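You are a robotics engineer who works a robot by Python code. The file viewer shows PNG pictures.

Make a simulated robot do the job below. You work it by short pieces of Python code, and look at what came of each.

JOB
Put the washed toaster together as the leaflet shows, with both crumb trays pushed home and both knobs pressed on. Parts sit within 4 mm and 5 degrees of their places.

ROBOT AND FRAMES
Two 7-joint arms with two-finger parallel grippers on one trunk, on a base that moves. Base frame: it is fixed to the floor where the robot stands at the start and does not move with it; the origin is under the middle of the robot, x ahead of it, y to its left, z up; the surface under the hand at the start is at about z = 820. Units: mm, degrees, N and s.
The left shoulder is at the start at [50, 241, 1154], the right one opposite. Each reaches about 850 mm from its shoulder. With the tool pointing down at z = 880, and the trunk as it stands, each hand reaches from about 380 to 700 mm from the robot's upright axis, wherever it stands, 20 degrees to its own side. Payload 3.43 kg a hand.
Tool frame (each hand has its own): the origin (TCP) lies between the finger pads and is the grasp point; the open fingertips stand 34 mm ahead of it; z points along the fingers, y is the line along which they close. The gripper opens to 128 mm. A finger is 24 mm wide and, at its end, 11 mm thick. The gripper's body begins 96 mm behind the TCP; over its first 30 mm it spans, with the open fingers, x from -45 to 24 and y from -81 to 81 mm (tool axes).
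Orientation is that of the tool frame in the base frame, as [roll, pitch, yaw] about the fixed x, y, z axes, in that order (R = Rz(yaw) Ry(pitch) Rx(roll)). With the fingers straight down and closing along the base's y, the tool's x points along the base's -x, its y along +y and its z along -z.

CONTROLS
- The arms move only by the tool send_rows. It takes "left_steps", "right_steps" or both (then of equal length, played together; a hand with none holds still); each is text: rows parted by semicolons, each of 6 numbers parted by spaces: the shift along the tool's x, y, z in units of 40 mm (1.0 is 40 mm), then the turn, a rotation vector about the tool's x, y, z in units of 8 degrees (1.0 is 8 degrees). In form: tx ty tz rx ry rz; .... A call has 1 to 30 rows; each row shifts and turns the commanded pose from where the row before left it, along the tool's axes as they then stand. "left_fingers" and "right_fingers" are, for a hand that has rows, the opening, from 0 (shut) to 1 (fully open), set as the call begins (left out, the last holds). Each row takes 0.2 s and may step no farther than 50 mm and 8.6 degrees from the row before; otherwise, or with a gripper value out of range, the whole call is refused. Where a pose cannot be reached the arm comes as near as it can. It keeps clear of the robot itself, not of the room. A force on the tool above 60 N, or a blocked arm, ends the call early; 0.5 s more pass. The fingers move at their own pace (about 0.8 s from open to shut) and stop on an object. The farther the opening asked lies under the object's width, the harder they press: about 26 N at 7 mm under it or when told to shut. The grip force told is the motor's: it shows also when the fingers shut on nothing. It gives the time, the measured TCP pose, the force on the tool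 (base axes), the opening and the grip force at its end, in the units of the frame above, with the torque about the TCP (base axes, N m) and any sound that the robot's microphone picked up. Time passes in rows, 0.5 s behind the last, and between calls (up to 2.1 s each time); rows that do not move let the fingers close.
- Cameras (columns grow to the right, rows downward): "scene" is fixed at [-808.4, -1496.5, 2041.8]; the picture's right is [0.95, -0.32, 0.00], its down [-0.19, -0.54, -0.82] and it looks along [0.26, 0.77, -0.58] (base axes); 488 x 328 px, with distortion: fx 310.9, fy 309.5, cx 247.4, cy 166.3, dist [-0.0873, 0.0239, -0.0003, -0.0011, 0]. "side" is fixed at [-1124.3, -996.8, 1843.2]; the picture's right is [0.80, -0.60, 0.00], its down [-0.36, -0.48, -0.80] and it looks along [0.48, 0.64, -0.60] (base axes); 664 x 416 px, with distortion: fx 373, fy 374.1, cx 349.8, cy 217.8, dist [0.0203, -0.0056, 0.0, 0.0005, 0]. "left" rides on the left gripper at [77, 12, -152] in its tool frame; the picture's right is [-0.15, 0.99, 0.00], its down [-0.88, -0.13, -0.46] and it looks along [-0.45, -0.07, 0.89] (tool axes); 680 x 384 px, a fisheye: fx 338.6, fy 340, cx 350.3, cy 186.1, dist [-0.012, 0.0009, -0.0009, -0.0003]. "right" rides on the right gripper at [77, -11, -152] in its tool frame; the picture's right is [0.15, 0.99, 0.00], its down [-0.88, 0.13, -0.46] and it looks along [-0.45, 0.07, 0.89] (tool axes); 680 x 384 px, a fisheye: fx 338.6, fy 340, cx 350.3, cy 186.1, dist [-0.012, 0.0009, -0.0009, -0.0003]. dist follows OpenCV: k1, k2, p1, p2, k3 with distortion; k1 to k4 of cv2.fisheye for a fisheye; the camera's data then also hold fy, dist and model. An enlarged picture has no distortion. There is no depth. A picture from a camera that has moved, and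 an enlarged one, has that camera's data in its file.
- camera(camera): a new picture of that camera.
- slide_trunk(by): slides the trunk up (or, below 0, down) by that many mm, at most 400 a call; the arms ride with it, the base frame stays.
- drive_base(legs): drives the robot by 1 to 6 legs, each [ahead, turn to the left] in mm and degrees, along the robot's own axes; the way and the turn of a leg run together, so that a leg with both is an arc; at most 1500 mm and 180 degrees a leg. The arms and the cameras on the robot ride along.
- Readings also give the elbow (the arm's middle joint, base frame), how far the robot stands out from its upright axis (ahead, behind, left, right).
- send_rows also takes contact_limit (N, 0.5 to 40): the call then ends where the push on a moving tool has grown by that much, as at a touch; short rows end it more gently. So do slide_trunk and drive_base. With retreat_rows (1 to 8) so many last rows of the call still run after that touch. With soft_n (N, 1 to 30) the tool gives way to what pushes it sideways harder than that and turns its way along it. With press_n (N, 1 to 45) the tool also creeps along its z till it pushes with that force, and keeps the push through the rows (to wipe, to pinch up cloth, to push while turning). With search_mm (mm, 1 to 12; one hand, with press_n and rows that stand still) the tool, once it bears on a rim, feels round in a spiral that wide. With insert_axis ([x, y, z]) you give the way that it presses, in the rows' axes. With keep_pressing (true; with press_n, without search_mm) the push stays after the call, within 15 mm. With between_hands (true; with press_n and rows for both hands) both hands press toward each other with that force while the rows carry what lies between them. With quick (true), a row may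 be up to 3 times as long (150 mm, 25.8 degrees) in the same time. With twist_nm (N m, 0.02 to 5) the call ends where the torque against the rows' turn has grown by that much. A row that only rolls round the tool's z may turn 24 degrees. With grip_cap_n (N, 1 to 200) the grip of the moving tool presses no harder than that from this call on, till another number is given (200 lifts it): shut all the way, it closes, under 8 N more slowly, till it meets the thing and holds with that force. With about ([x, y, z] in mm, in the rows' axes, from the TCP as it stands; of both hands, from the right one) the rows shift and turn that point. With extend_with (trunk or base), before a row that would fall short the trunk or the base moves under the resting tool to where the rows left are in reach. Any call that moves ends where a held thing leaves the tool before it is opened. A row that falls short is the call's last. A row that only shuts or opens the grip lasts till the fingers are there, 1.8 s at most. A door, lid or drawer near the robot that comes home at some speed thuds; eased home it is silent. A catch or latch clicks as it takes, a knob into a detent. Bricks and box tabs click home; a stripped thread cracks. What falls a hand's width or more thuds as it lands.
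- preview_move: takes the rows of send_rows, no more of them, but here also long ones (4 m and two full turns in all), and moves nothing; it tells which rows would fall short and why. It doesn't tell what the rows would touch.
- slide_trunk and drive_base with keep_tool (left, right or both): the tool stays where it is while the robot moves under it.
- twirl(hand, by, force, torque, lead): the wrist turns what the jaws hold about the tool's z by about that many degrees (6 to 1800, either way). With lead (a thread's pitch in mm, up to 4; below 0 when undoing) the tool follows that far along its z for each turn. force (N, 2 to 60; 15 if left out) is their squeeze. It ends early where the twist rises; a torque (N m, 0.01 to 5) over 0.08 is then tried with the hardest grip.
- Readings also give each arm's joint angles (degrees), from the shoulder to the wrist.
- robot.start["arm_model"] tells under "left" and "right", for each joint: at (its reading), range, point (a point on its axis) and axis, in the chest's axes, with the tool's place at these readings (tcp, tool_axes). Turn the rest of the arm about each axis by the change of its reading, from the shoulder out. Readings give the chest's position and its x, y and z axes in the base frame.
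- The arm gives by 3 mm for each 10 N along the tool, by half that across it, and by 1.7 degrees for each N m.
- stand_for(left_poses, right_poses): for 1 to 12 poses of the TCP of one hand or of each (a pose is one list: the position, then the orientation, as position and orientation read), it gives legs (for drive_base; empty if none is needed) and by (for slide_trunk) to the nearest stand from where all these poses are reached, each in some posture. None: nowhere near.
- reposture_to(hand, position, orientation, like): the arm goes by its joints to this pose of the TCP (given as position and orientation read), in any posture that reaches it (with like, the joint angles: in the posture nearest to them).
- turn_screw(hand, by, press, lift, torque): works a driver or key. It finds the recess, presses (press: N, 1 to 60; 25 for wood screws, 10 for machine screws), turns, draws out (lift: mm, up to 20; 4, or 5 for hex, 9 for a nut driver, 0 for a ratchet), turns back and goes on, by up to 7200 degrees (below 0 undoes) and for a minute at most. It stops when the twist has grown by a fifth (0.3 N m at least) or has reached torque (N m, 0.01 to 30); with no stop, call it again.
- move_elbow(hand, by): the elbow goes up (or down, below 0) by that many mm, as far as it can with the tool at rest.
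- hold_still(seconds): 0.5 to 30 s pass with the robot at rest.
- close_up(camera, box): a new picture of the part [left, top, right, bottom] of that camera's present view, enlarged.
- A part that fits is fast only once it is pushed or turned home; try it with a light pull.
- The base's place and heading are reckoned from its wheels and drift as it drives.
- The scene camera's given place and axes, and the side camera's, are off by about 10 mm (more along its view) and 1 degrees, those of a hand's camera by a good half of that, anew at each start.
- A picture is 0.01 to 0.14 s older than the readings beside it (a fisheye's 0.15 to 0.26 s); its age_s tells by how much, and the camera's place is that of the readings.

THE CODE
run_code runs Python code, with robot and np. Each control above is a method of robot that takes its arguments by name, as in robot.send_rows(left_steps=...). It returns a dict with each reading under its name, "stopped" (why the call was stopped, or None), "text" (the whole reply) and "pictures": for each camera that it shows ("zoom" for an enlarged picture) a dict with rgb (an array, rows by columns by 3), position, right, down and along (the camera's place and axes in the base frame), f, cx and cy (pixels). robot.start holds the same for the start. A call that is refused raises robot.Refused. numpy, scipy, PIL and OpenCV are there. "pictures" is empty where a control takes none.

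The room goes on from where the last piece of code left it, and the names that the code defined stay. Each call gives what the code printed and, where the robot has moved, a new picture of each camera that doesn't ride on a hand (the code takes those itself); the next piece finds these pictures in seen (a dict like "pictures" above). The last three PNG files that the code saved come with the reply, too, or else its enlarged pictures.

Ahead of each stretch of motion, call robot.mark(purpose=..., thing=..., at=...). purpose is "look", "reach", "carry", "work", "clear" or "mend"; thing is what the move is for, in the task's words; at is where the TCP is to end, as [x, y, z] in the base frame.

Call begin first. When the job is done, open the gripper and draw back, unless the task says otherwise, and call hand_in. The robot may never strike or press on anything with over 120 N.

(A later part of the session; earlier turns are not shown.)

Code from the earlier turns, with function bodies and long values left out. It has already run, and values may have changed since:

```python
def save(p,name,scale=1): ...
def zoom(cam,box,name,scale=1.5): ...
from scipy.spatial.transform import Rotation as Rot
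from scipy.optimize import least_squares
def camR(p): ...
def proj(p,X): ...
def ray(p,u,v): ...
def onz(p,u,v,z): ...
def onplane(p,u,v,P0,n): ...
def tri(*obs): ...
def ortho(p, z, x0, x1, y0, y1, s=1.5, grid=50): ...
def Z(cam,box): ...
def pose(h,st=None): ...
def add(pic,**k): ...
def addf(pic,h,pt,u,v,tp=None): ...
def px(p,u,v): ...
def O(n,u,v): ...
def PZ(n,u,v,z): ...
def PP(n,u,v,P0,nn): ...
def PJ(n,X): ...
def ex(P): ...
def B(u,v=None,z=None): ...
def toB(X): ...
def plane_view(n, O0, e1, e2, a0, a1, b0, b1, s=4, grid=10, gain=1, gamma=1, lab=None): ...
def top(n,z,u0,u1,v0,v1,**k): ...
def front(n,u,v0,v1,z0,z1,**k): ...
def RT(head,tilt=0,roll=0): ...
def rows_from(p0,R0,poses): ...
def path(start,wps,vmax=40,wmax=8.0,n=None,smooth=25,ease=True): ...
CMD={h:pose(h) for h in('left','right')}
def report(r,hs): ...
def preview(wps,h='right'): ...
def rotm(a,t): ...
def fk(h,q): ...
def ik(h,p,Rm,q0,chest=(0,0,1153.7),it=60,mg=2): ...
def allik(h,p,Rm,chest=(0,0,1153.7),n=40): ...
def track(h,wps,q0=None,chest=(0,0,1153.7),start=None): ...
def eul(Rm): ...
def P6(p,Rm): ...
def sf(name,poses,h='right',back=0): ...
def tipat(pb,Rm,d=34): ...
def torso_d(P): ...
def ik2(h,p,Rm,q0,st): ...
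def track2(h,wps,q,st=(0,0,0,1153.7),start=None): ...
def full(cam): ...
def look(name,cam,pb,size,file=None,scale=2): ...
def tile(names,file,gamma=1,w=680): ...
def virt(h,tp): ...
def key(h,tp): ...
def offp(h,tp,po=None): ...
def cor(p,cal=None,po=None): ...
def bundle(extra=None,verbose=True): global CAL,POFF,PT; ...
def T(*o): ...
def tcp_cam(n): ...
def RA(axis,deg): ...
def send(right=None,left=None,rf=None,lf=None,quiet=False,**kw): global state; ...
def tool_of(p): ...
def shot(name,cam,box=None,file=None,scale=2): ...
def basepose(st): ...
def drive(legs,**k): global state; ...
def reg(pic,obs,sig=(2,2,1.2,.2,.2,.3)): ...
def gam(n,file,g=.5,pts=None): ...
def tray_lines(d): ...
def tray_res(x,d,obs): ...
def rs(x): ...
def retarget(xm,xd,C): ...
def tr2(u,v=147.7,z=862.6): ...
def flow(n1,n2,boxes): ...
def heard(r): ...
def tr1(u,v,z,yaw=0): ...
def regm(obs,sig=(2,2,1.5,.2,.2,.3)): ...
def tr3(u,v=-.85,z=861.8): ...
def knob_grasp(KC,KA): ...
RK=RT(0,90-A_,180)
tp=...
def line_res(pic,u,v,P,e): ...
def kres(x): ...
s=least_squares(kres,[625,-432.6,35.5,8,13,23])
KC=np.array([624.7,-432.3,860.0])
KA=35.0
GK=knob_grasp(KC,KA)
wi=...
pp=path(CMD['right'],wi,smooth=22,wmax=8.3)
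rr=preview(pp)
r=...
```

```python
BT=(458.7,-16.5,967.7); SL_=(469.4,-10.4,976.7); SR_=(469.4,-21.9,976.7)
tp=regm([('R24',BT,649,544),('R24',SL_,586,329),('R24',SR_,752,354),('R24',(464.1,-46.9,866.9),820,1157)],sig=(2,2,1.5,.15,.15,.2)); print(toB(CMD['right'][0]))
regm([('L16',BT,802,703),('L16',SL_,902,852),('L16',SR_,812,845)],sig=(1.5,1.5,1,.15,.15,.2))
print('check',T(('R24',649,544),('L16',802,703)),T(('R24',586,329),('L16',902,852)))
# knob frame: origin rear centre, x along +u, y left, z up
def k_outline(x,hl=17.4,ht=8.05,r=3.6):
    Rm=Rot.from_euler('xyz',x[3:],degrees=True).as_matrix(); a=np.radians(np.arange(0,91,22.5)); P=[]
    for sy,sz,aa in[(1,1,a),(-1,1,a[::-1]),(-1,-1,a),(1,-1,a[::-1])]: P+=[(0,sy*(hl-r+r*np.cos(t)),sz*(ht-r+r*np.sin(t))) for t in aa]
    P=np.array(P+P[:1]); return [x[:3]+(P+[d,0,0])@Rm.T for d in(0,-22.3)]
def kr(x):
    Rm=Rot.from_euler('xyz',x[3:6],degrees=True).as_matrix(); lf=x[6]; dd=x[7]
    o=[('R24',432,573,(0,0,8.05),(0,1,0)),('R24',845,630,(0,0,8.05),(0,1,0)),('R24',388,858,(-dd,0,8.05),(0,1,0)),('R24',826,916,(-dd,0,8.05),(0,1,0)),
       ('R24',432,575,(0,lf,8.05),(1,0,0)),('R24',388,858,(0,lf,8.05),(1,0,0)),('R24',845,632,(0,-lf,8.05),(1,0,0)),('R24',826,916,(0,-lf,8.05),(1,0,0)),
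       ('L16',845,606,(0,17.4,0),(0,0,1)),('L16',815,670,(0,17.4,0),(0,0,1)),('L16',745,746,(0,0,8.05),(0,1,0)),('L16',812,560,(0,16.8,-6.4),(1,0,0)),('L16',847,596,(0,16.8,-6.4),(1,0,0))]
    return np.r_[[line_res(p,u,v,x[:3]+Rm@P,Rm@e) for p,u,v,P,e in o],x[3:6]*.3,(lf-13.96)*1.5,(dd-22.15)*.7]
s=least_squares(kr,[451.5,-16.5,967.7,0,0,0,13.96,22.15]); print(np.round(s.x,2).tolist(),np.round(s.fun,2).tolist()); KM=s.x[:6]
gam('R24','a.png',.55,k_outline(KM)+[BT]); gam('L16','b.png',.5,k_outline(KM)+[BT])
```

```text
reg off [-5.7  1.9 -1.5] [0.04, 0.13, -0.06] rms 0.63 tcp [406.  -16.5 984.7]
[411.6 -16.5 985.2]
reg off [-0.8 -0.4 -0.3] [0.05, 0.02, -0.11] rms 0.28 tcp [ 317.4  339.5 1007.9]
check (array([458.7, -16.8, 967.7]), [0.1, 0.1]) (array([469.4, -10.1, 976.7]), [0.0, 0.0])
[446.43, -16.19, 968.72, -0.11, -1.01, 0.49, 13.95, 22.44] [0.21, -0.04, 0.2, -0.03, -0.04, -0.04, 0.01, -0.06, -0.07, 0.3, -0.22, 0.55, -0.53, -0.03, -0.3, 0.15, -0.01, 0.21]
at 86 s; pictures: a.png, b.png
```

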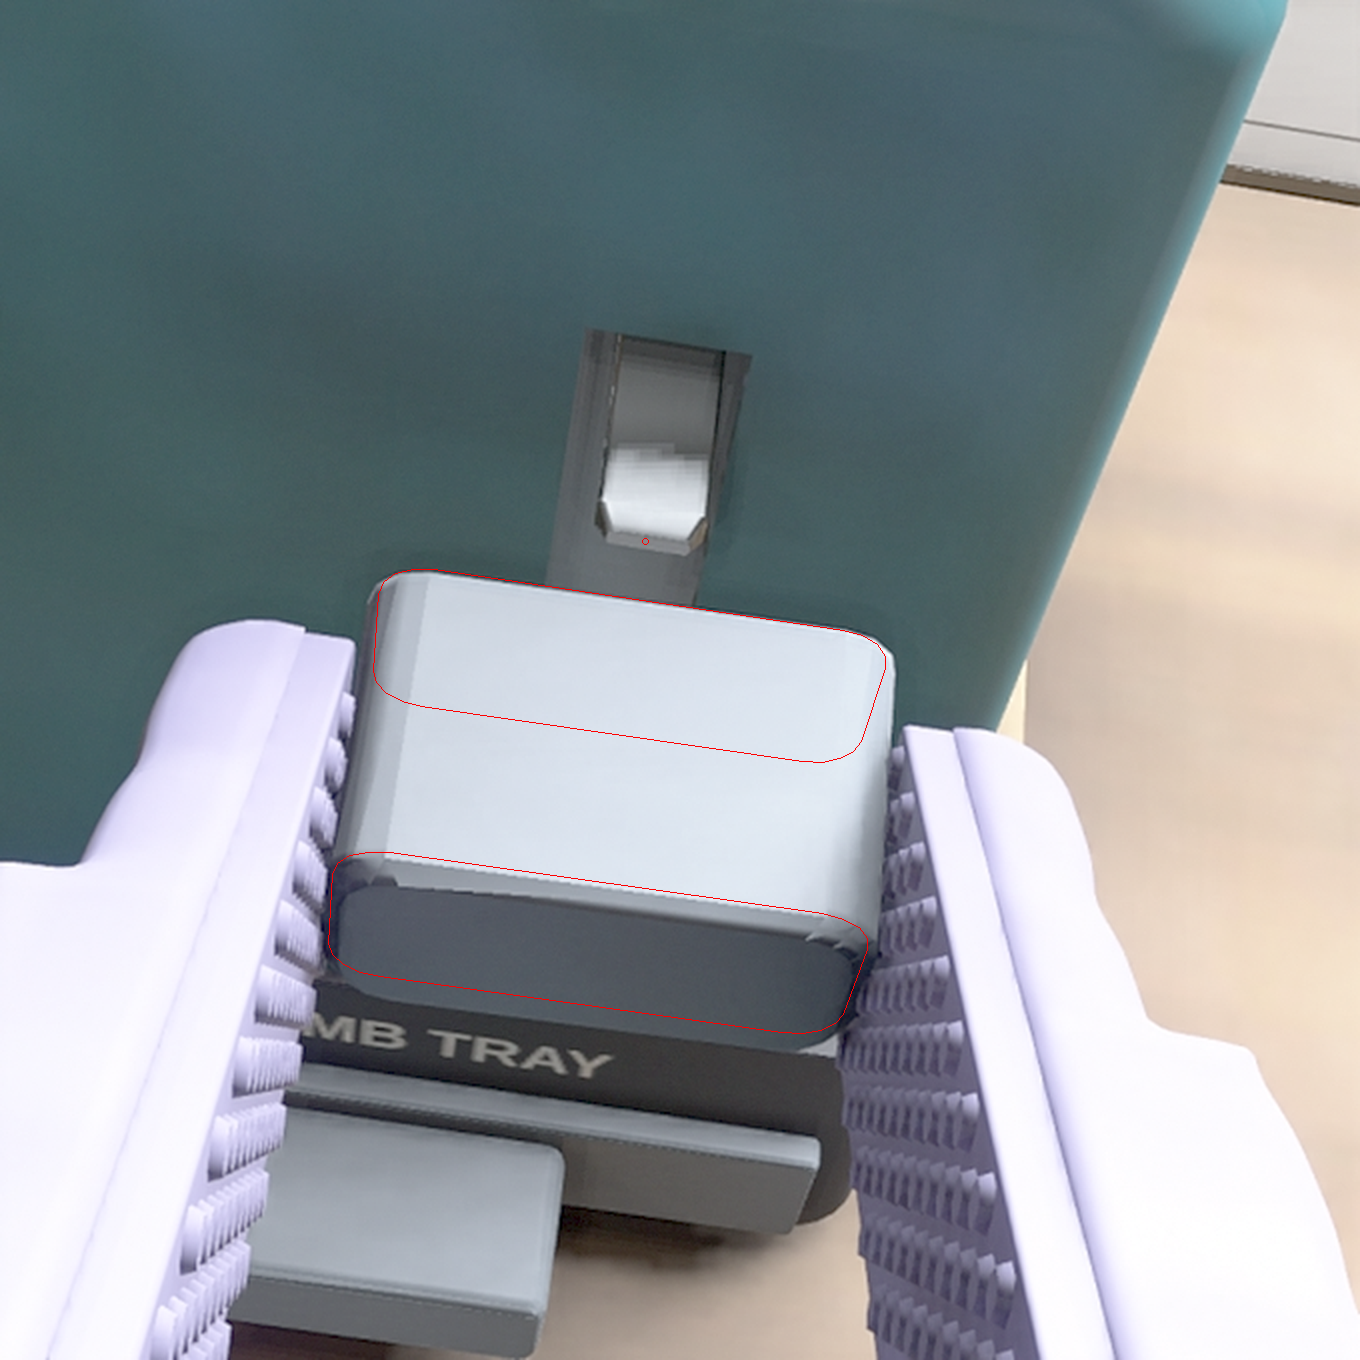

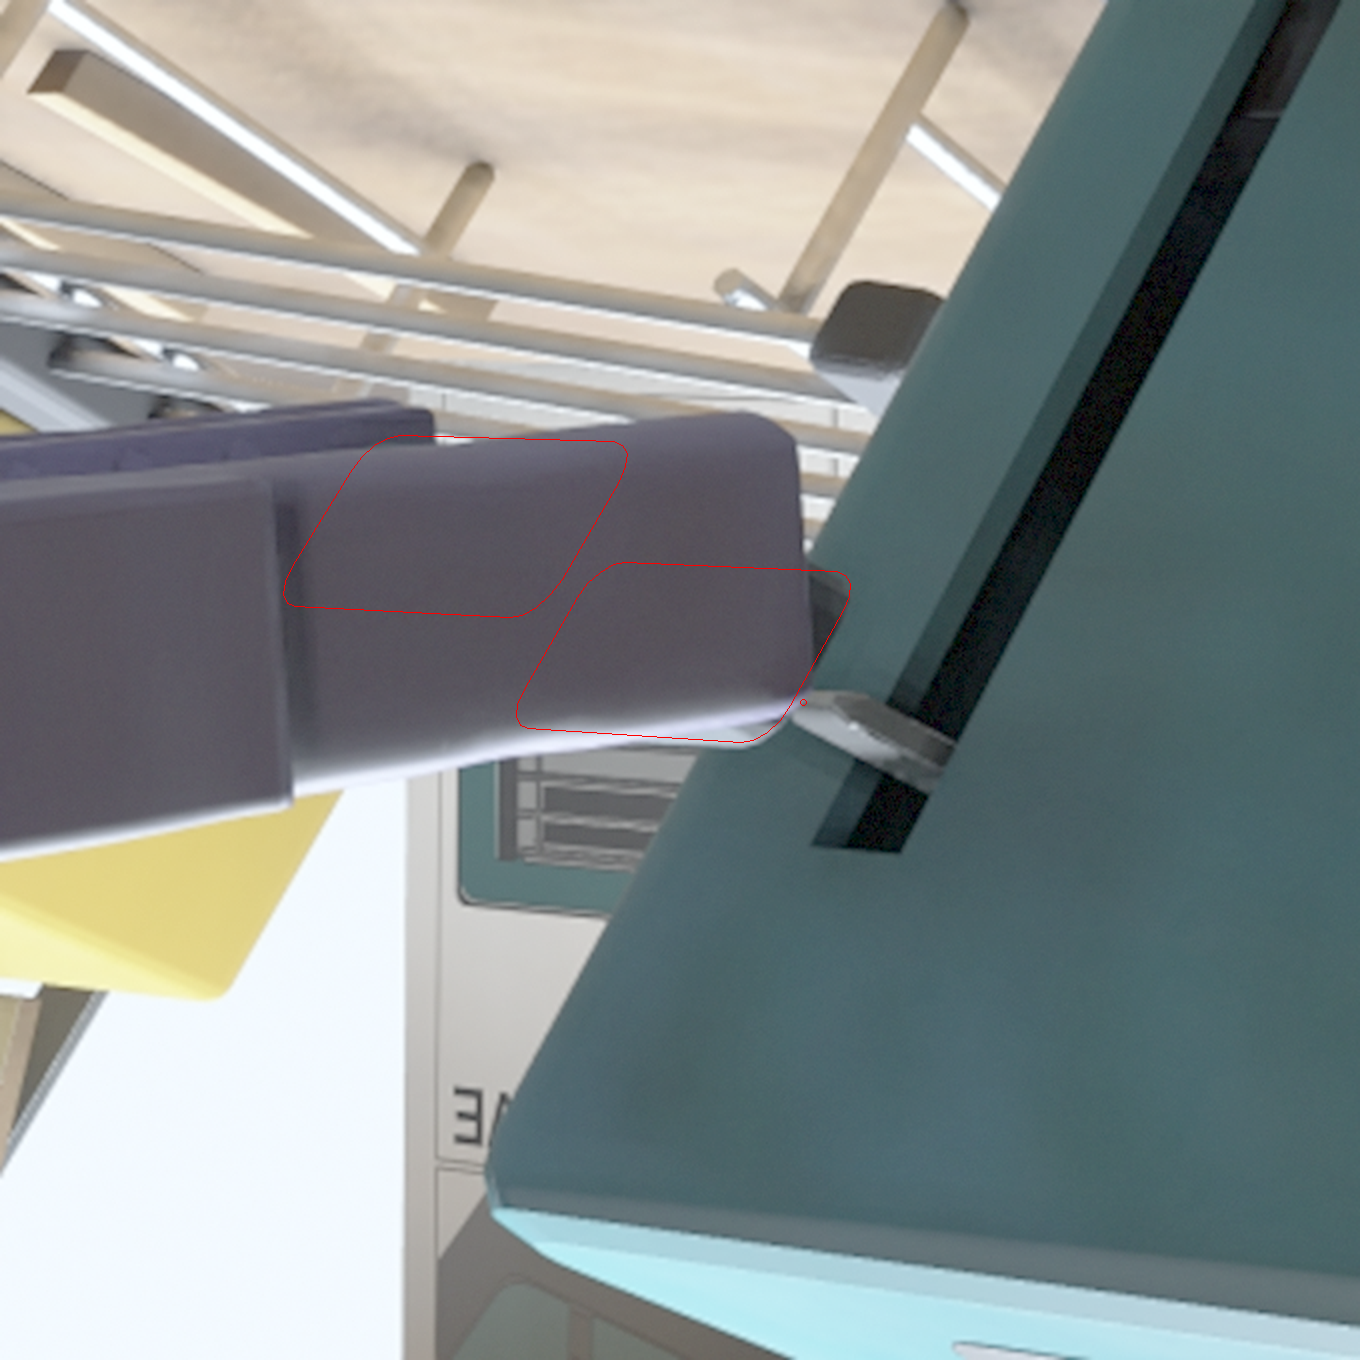

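```python
CK=CMD['right']; KM0=KM.copy(); KM0[3:]=[0,-.6,.3]
def kn(u,v=-16.7,z=967.8): return retarget(KM0,np.array([u,v,z,0,0,0.]),CK)
robot.mark(purpose='work',thing='lever knob',at=kn(468.5)[0].tolist())
r=send(right=[kn(450),kn(454),kn(456.3),kn(456.3)])
shot('R25','right',[305,95,405,195]); gam('R25','a.png',.55); look('L17','left',[458,-12,968],60); gam('L17','b.png',.45); look('S11','side',[455,-16,968],110); look('C6','scene',[455,-16,968],130); tile(['S11','C6'],'c.png',.6)
```

```text
t 87.1 stopped: None
right B [420.9 -17.2 984.3] err [-0.8 -0.3 -0.3] [ 0.  -0.4 -0. ] F [-0.1  0.2 -0.6] T [-0.0, -0.02, 0.01] gap 34.8 25.4 q [100.0, 31.2, -107.1, 123.0, -139.6, 97.9, 114.1]
right joints allow a turn about the tool's z of [80.0, -310.0]
chest [-131.8, -0.8, 1153.4]
at 87 s; pictures: scene, side, a.png, b.png, c.png
```

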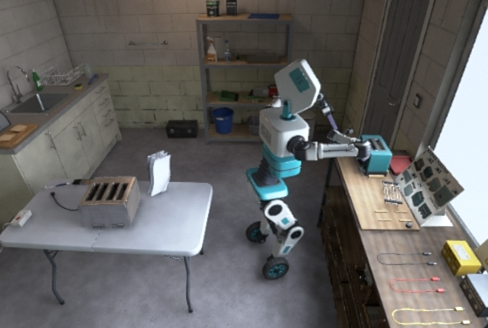

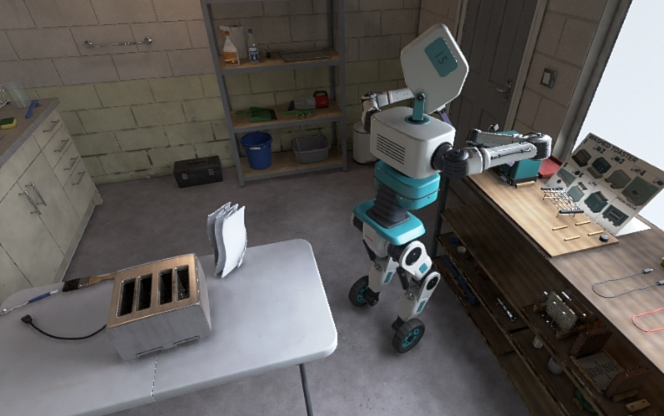

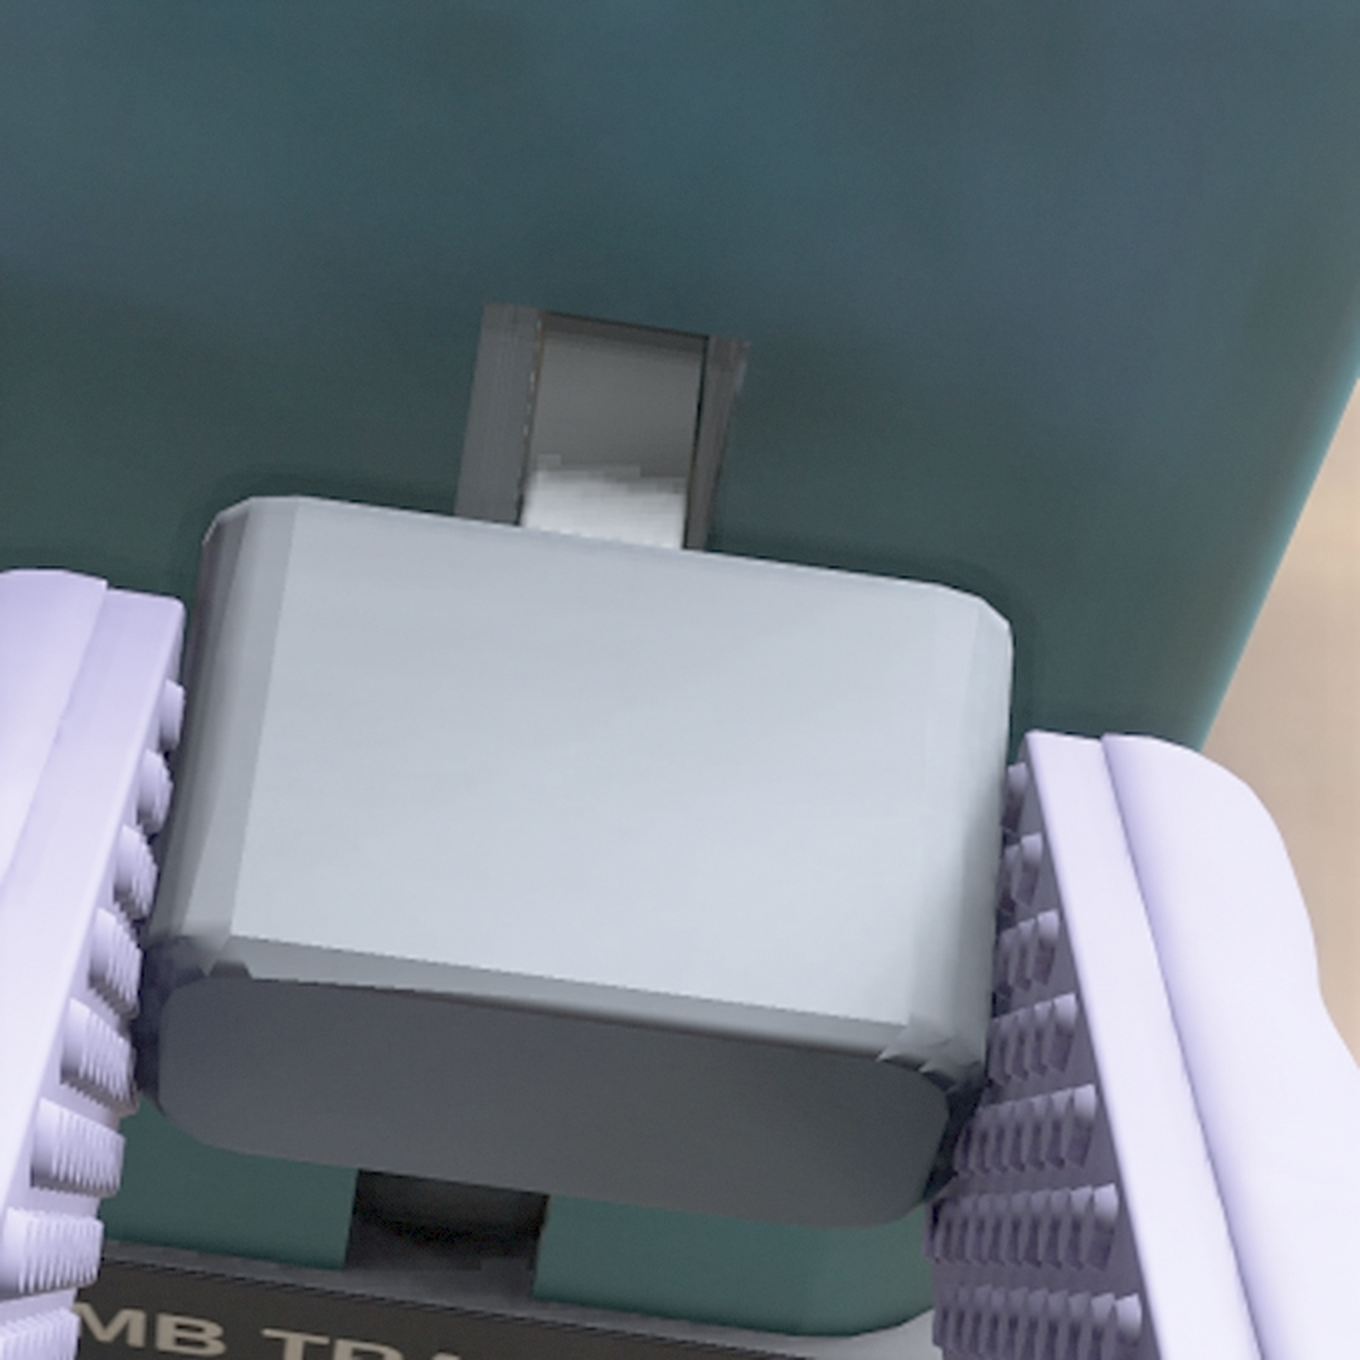

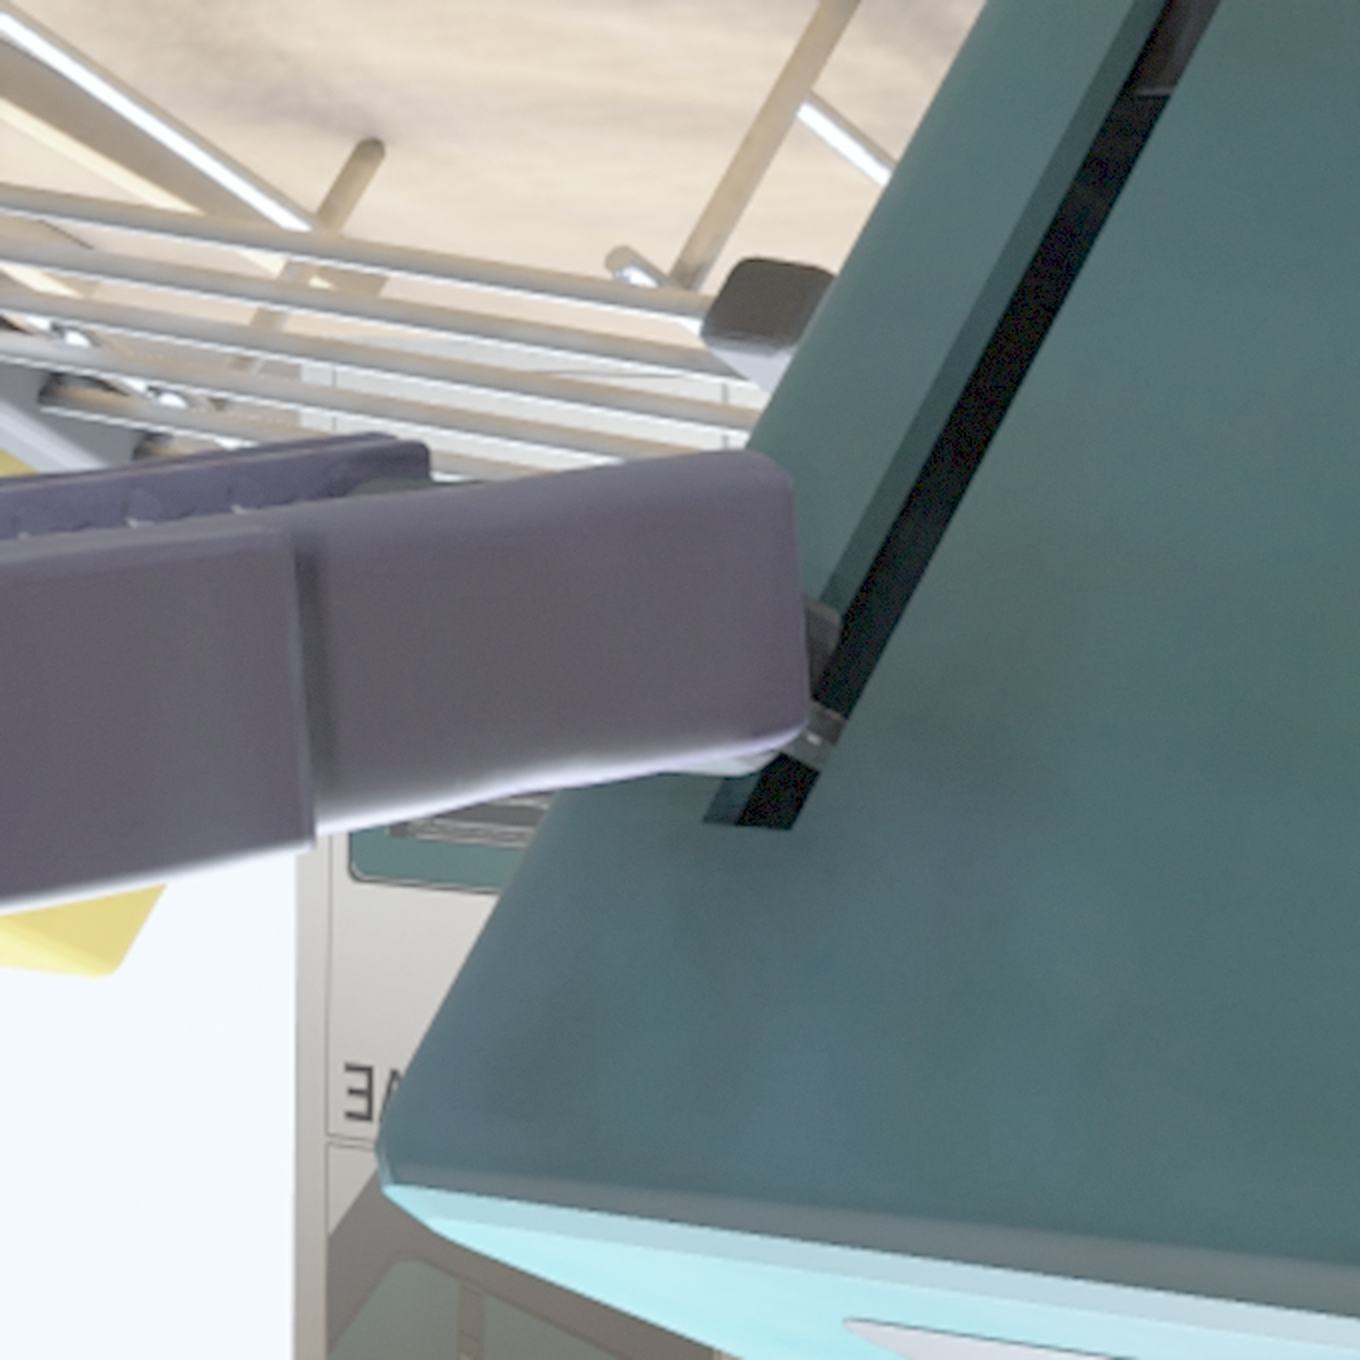

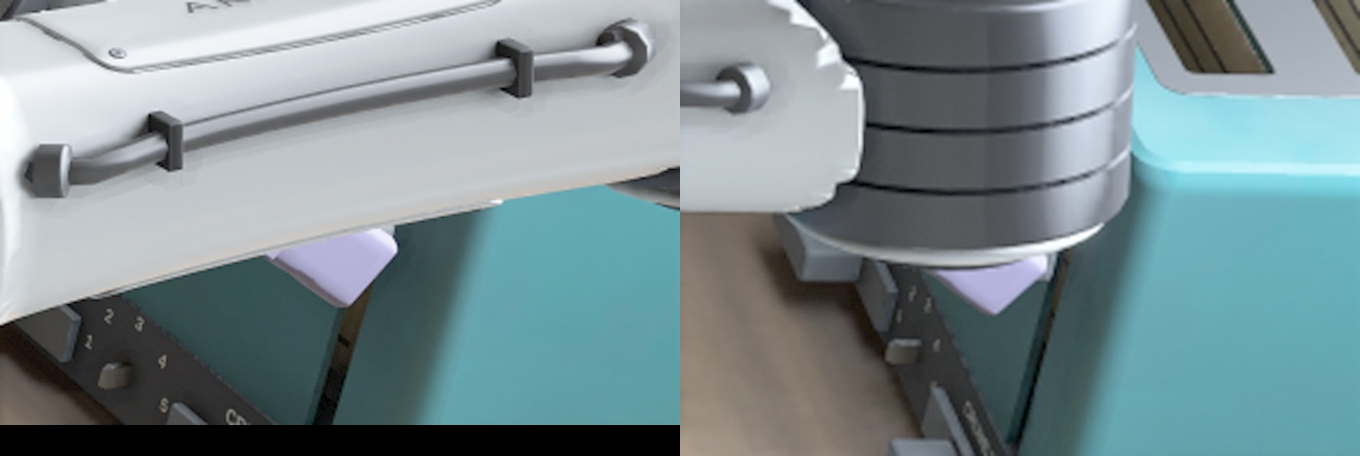

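```python
look('L18','left',(455,-16.7,967.8),110,file='a.png')
look('R26','right',(455,-16.7,967.8),120,file='b.png')
look('S12','side',(500,20,960),400,file='c.png')
print(toB(kn(456.3)[0]), toB(CMD['right'][0]))
```

```text
[421.7 -16.8 984.6] [421.7 -16.8 984.6]
at 87 s; pictures: a.png, b.png, c.png
```

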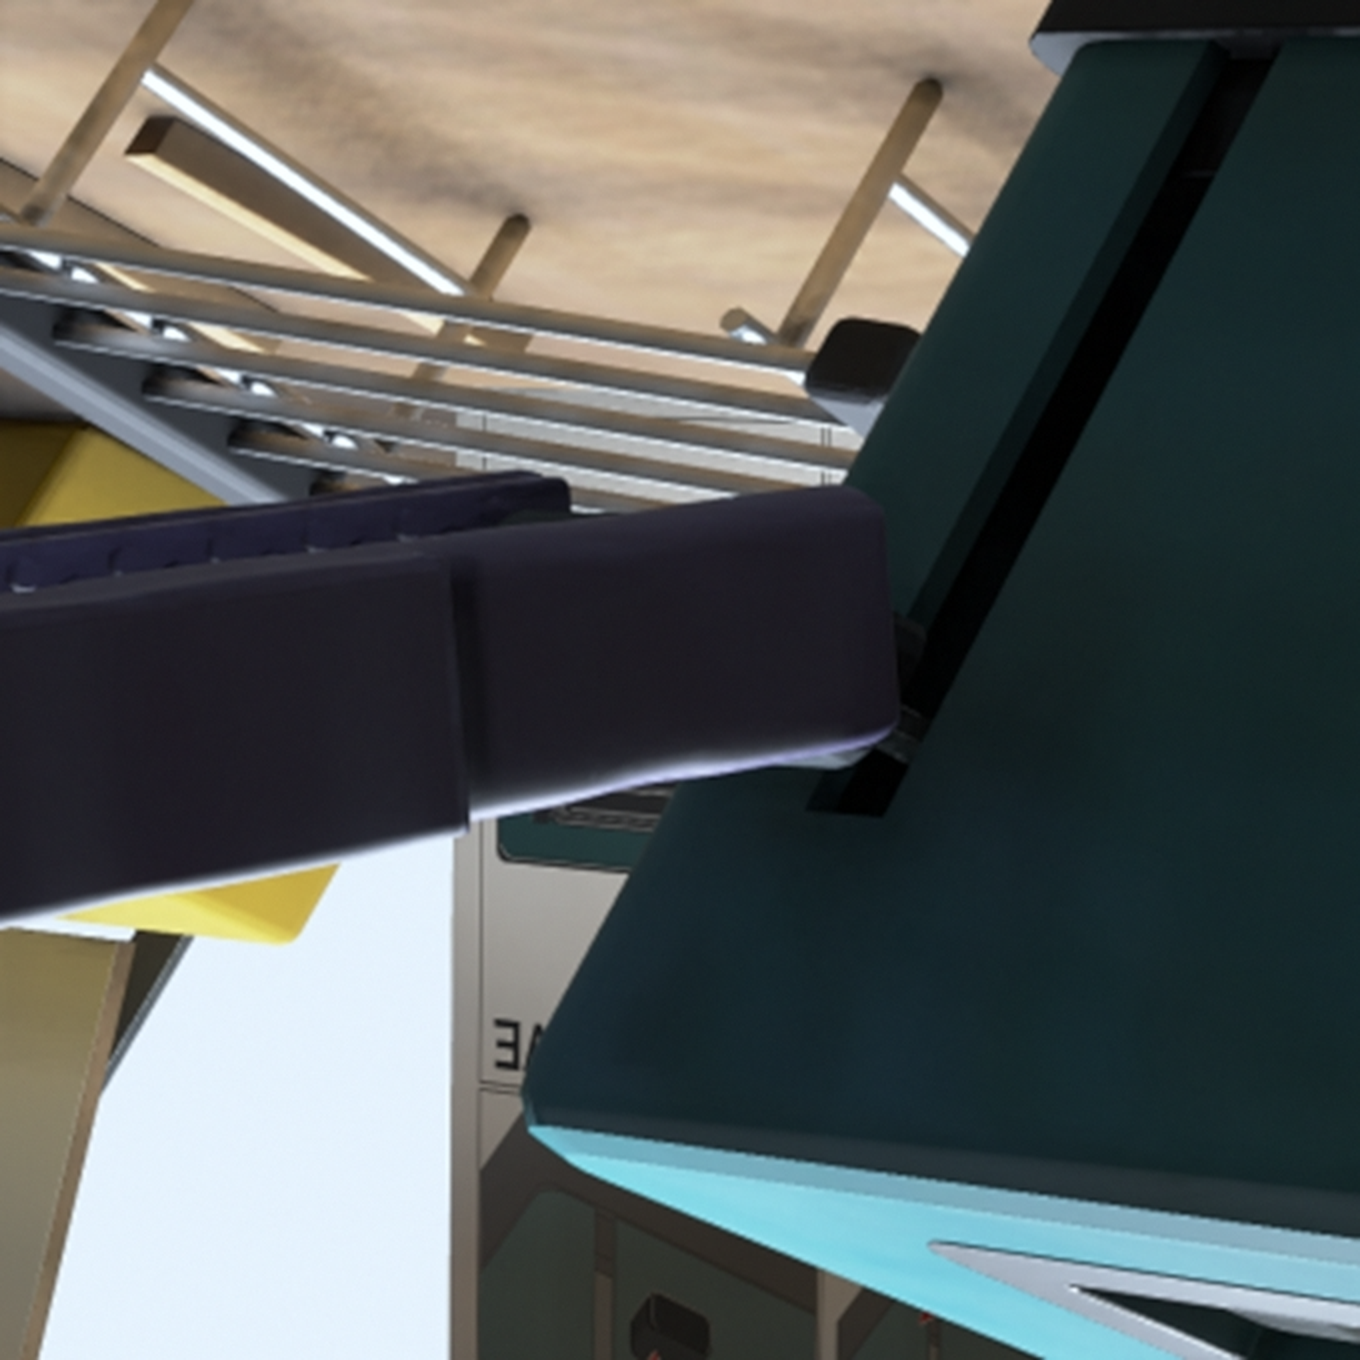

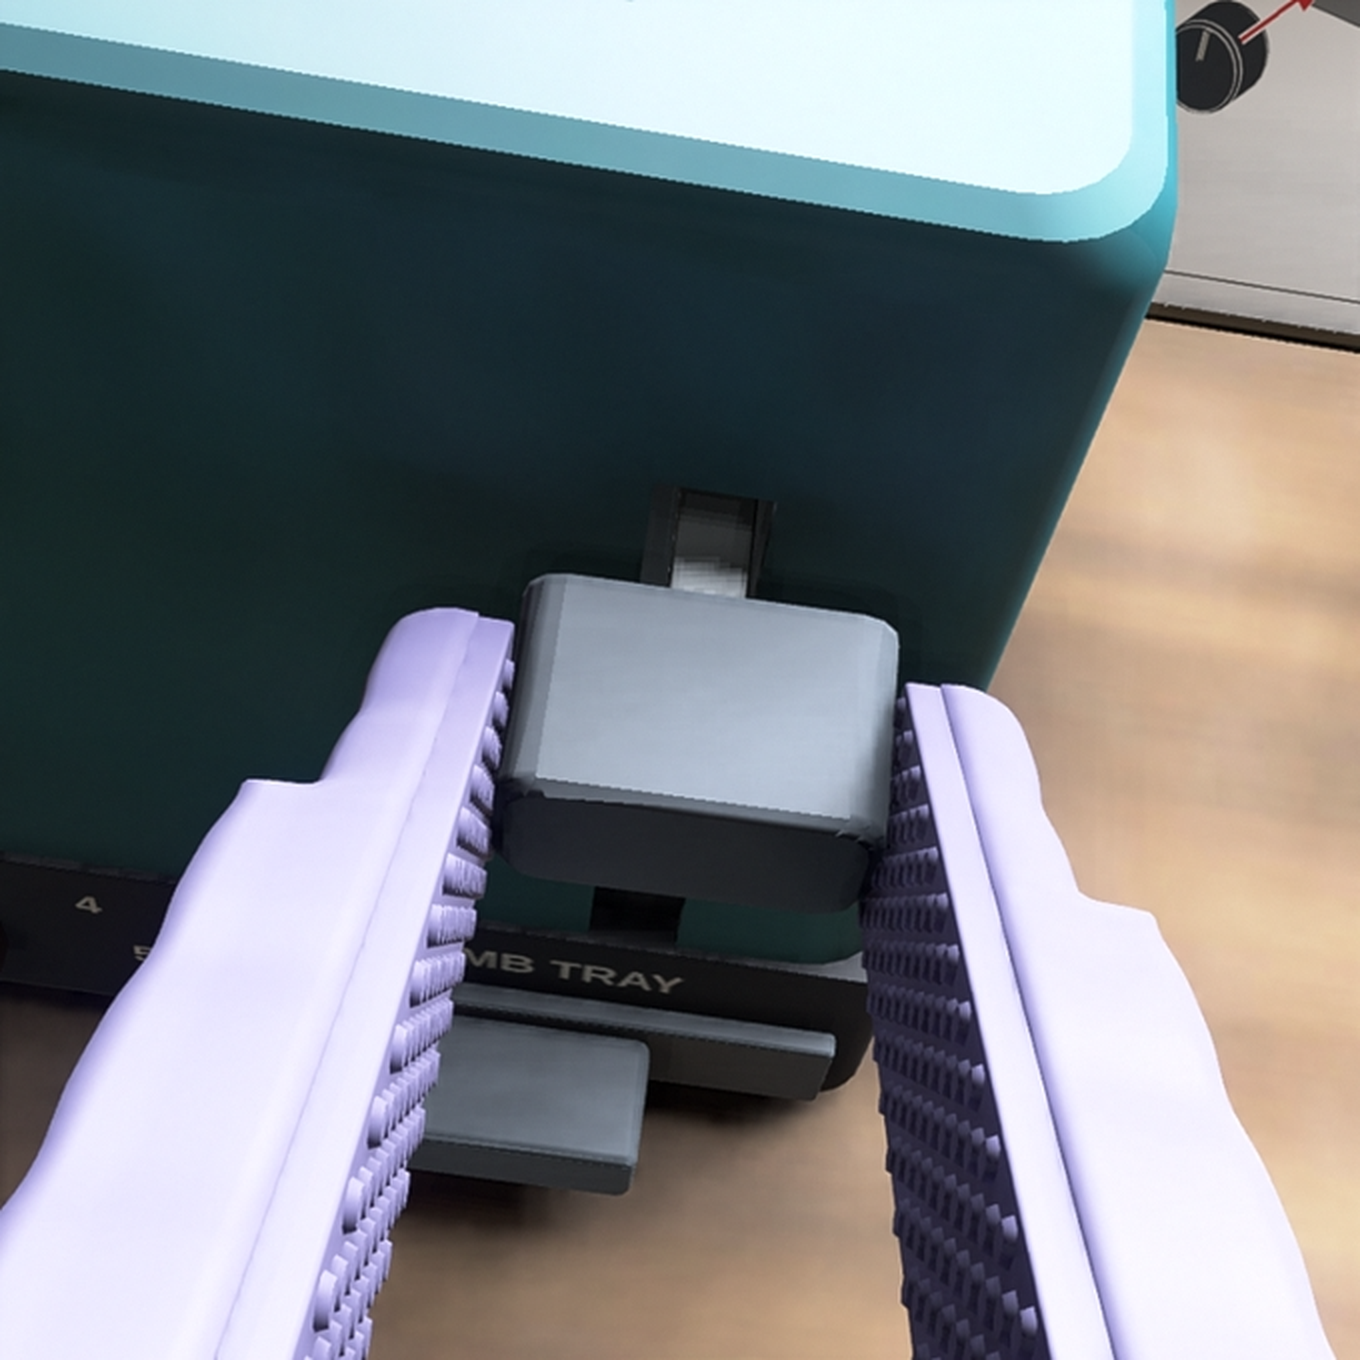

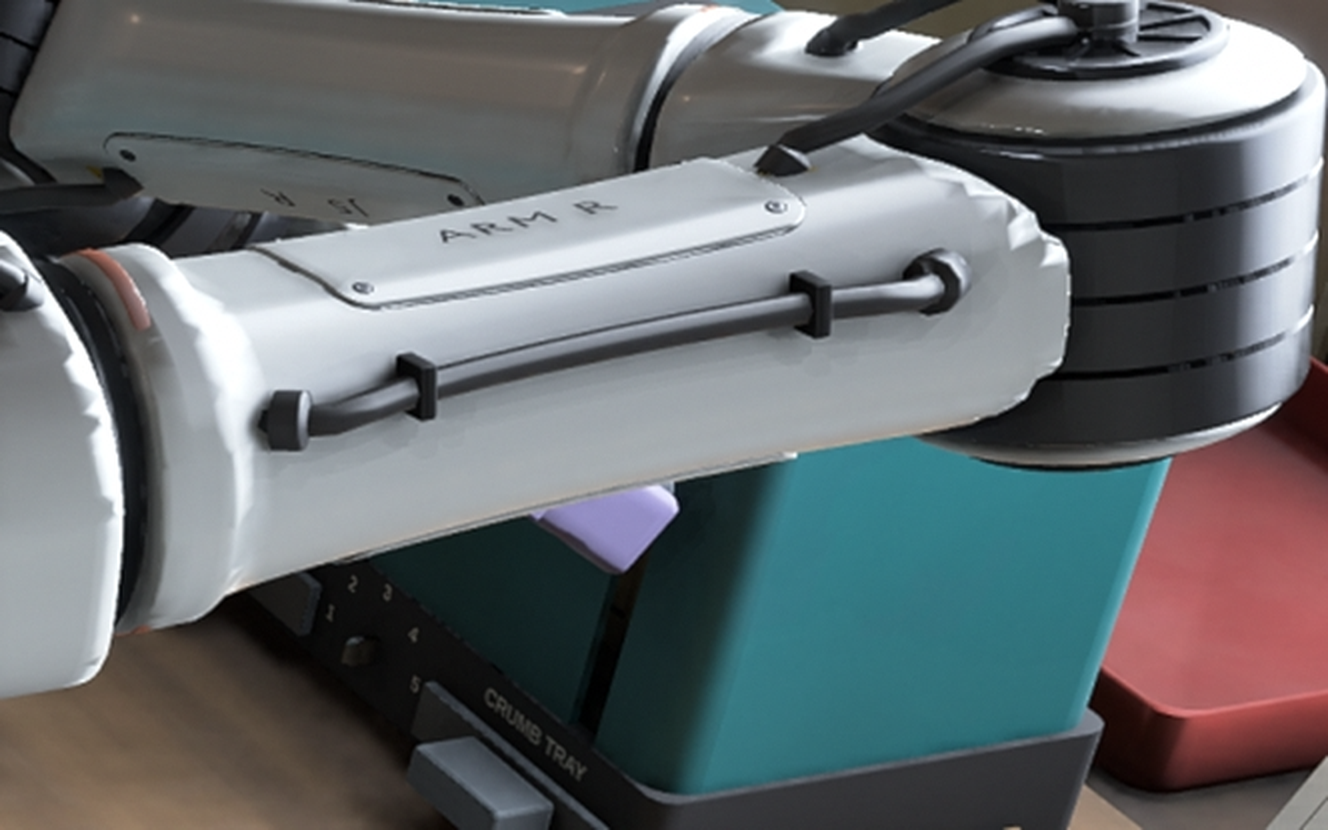

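```python
robot.mark(purpose='work',thing='lever knob',at=kn(468.5)[0].tolist())
rows=[kn(u) for u in np.arange(457.8,470.1,1.5)]
r=send(right=rows,contact_limit=6); heard(r)
print('knob u est', toB(pose('right')[0])[0]+456.3-421.7)
look('L19','left',(460,-16.7,967.8),110,file='a.png')
look('R27','right',(460,-16.7,967.8),120,file='b.png')
```

```text
t 88.4 stopped: stopped in row 4 (right hand): the force on the tool changed by as much as was asked; the commanded pose now lies on the row's line, as far along as the tool got
right B [421.6 -18.  986.3] err [-0.  -1.1  1.7] [ 0.1 -0.4  0.1] F [-1.2 -0.1 -0.2] T [-0.01, 0.02, 0.01] gap 34.8 26.0 q [100.0, 31.3, -106.9, 123.0, -139.5, 97.9, 113.9]
right joints allow a turn about the tool's z of [80.0, -310.0]
stopped in row 4 (right hand) the force on the tool changed by as much as was asked; the commanded pose now lies on the row's line, as far along as the tool got
chest [-131.9, -0.7, 1153.4]
   extra: ["stopped in row 4 (right hand): the force on the tool changed by as much as was asked; the commanded pose now lies on the row's line, as far along as the tool got"]
knob u est 456.2050670647099
at 88 s; pictures: scene, side, a.png, b.png
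```

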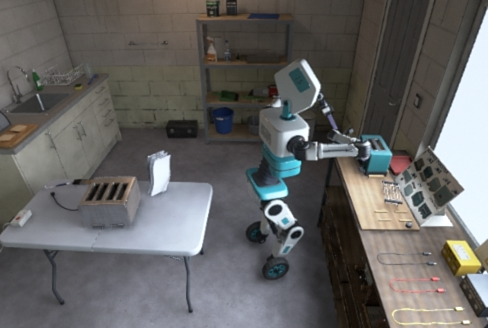

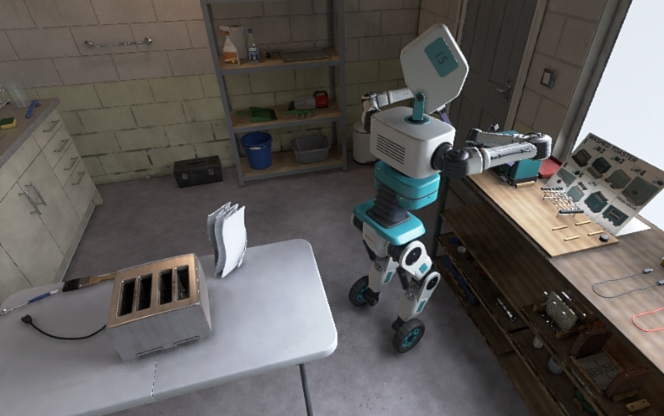

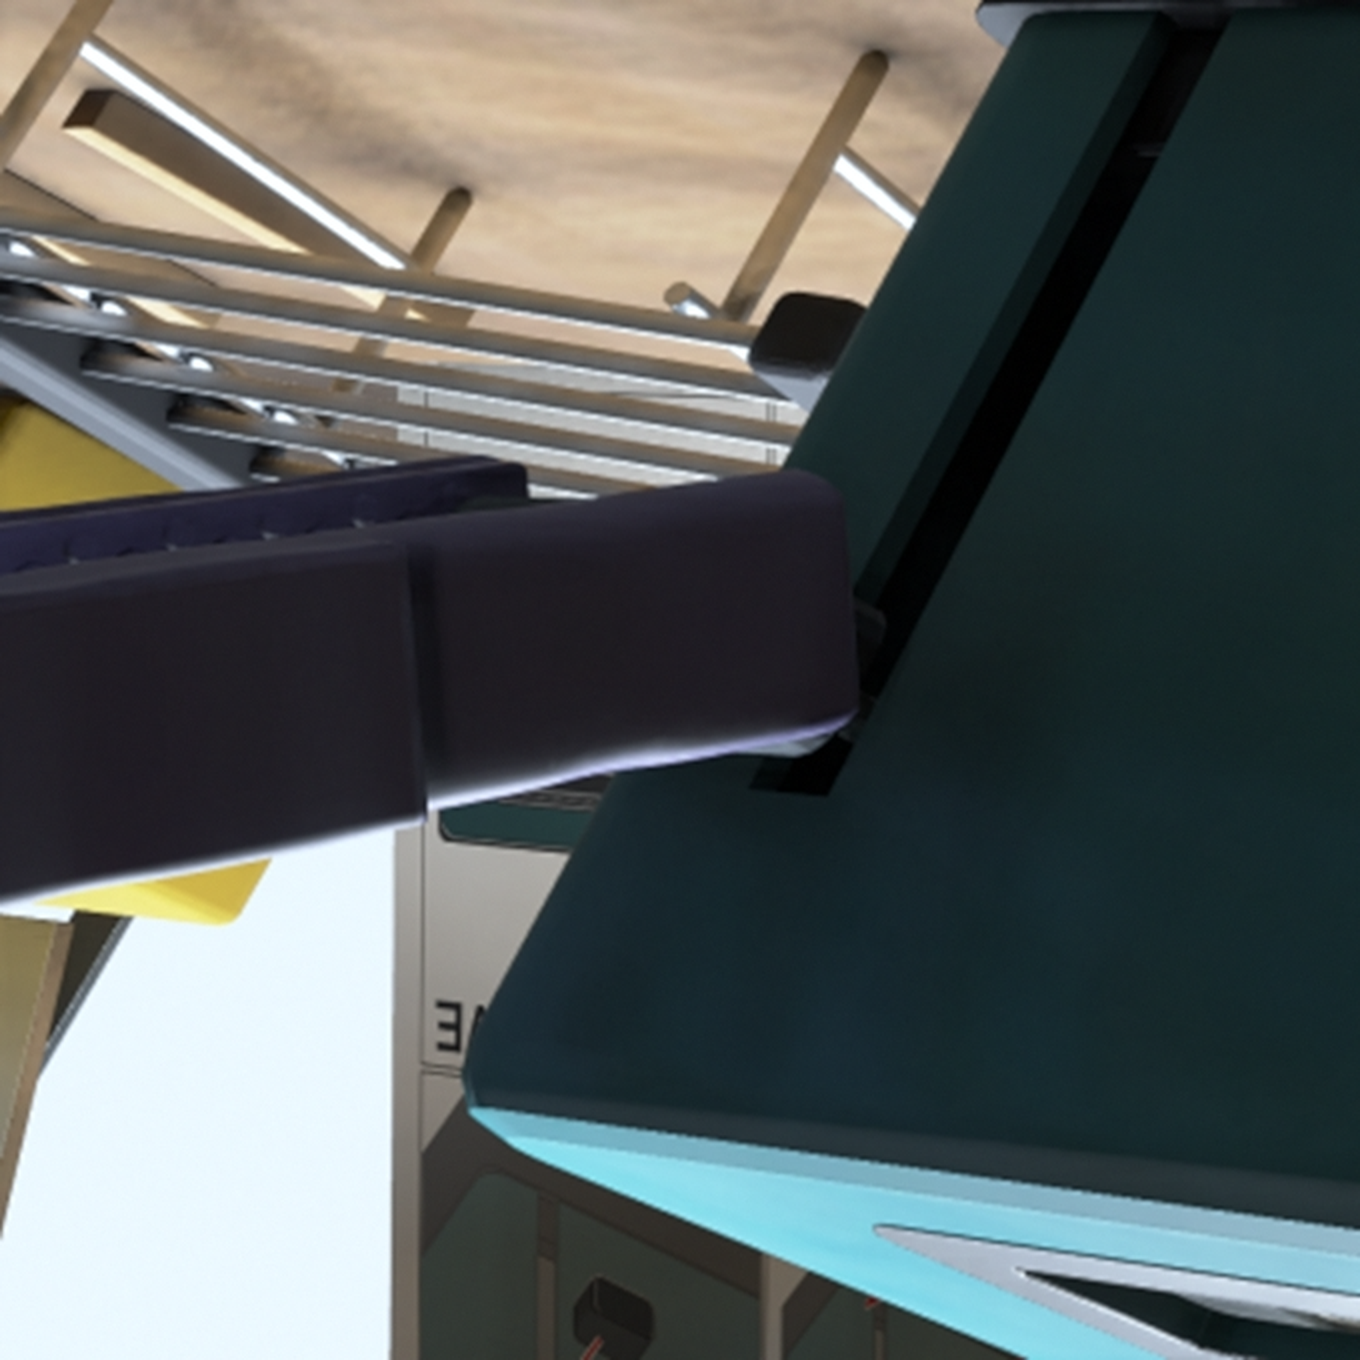

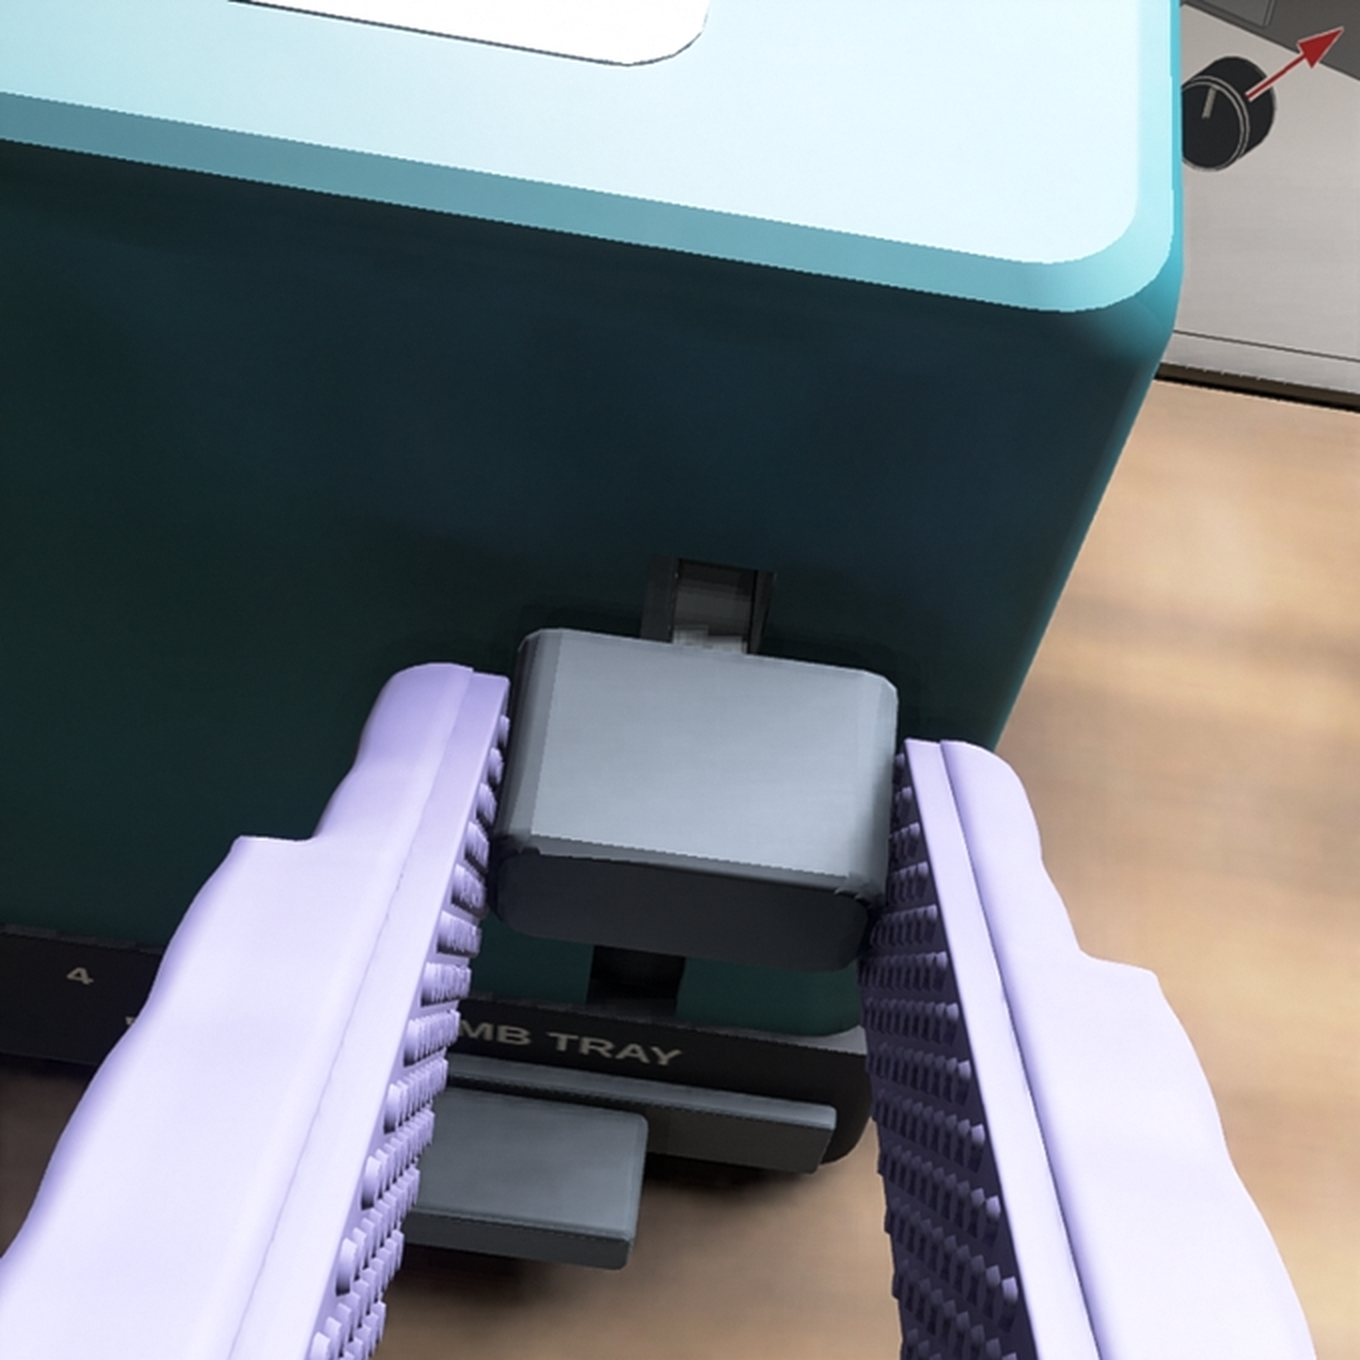

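```python
look('L20','left',(460,-16.7,967.8),50)
look('R28','right',(460,-16.7,967.8),60)
gam('L20','a.png',0.5); gam('R28','b.png',0.6)
print(KM0, toB(CK[0]))
```

```text
[446.4 -16.2 968.7   0.   -0.6   0.3] [411.6 -16.5 985.2]
at 88 s; pictures: a.png, b.png
```

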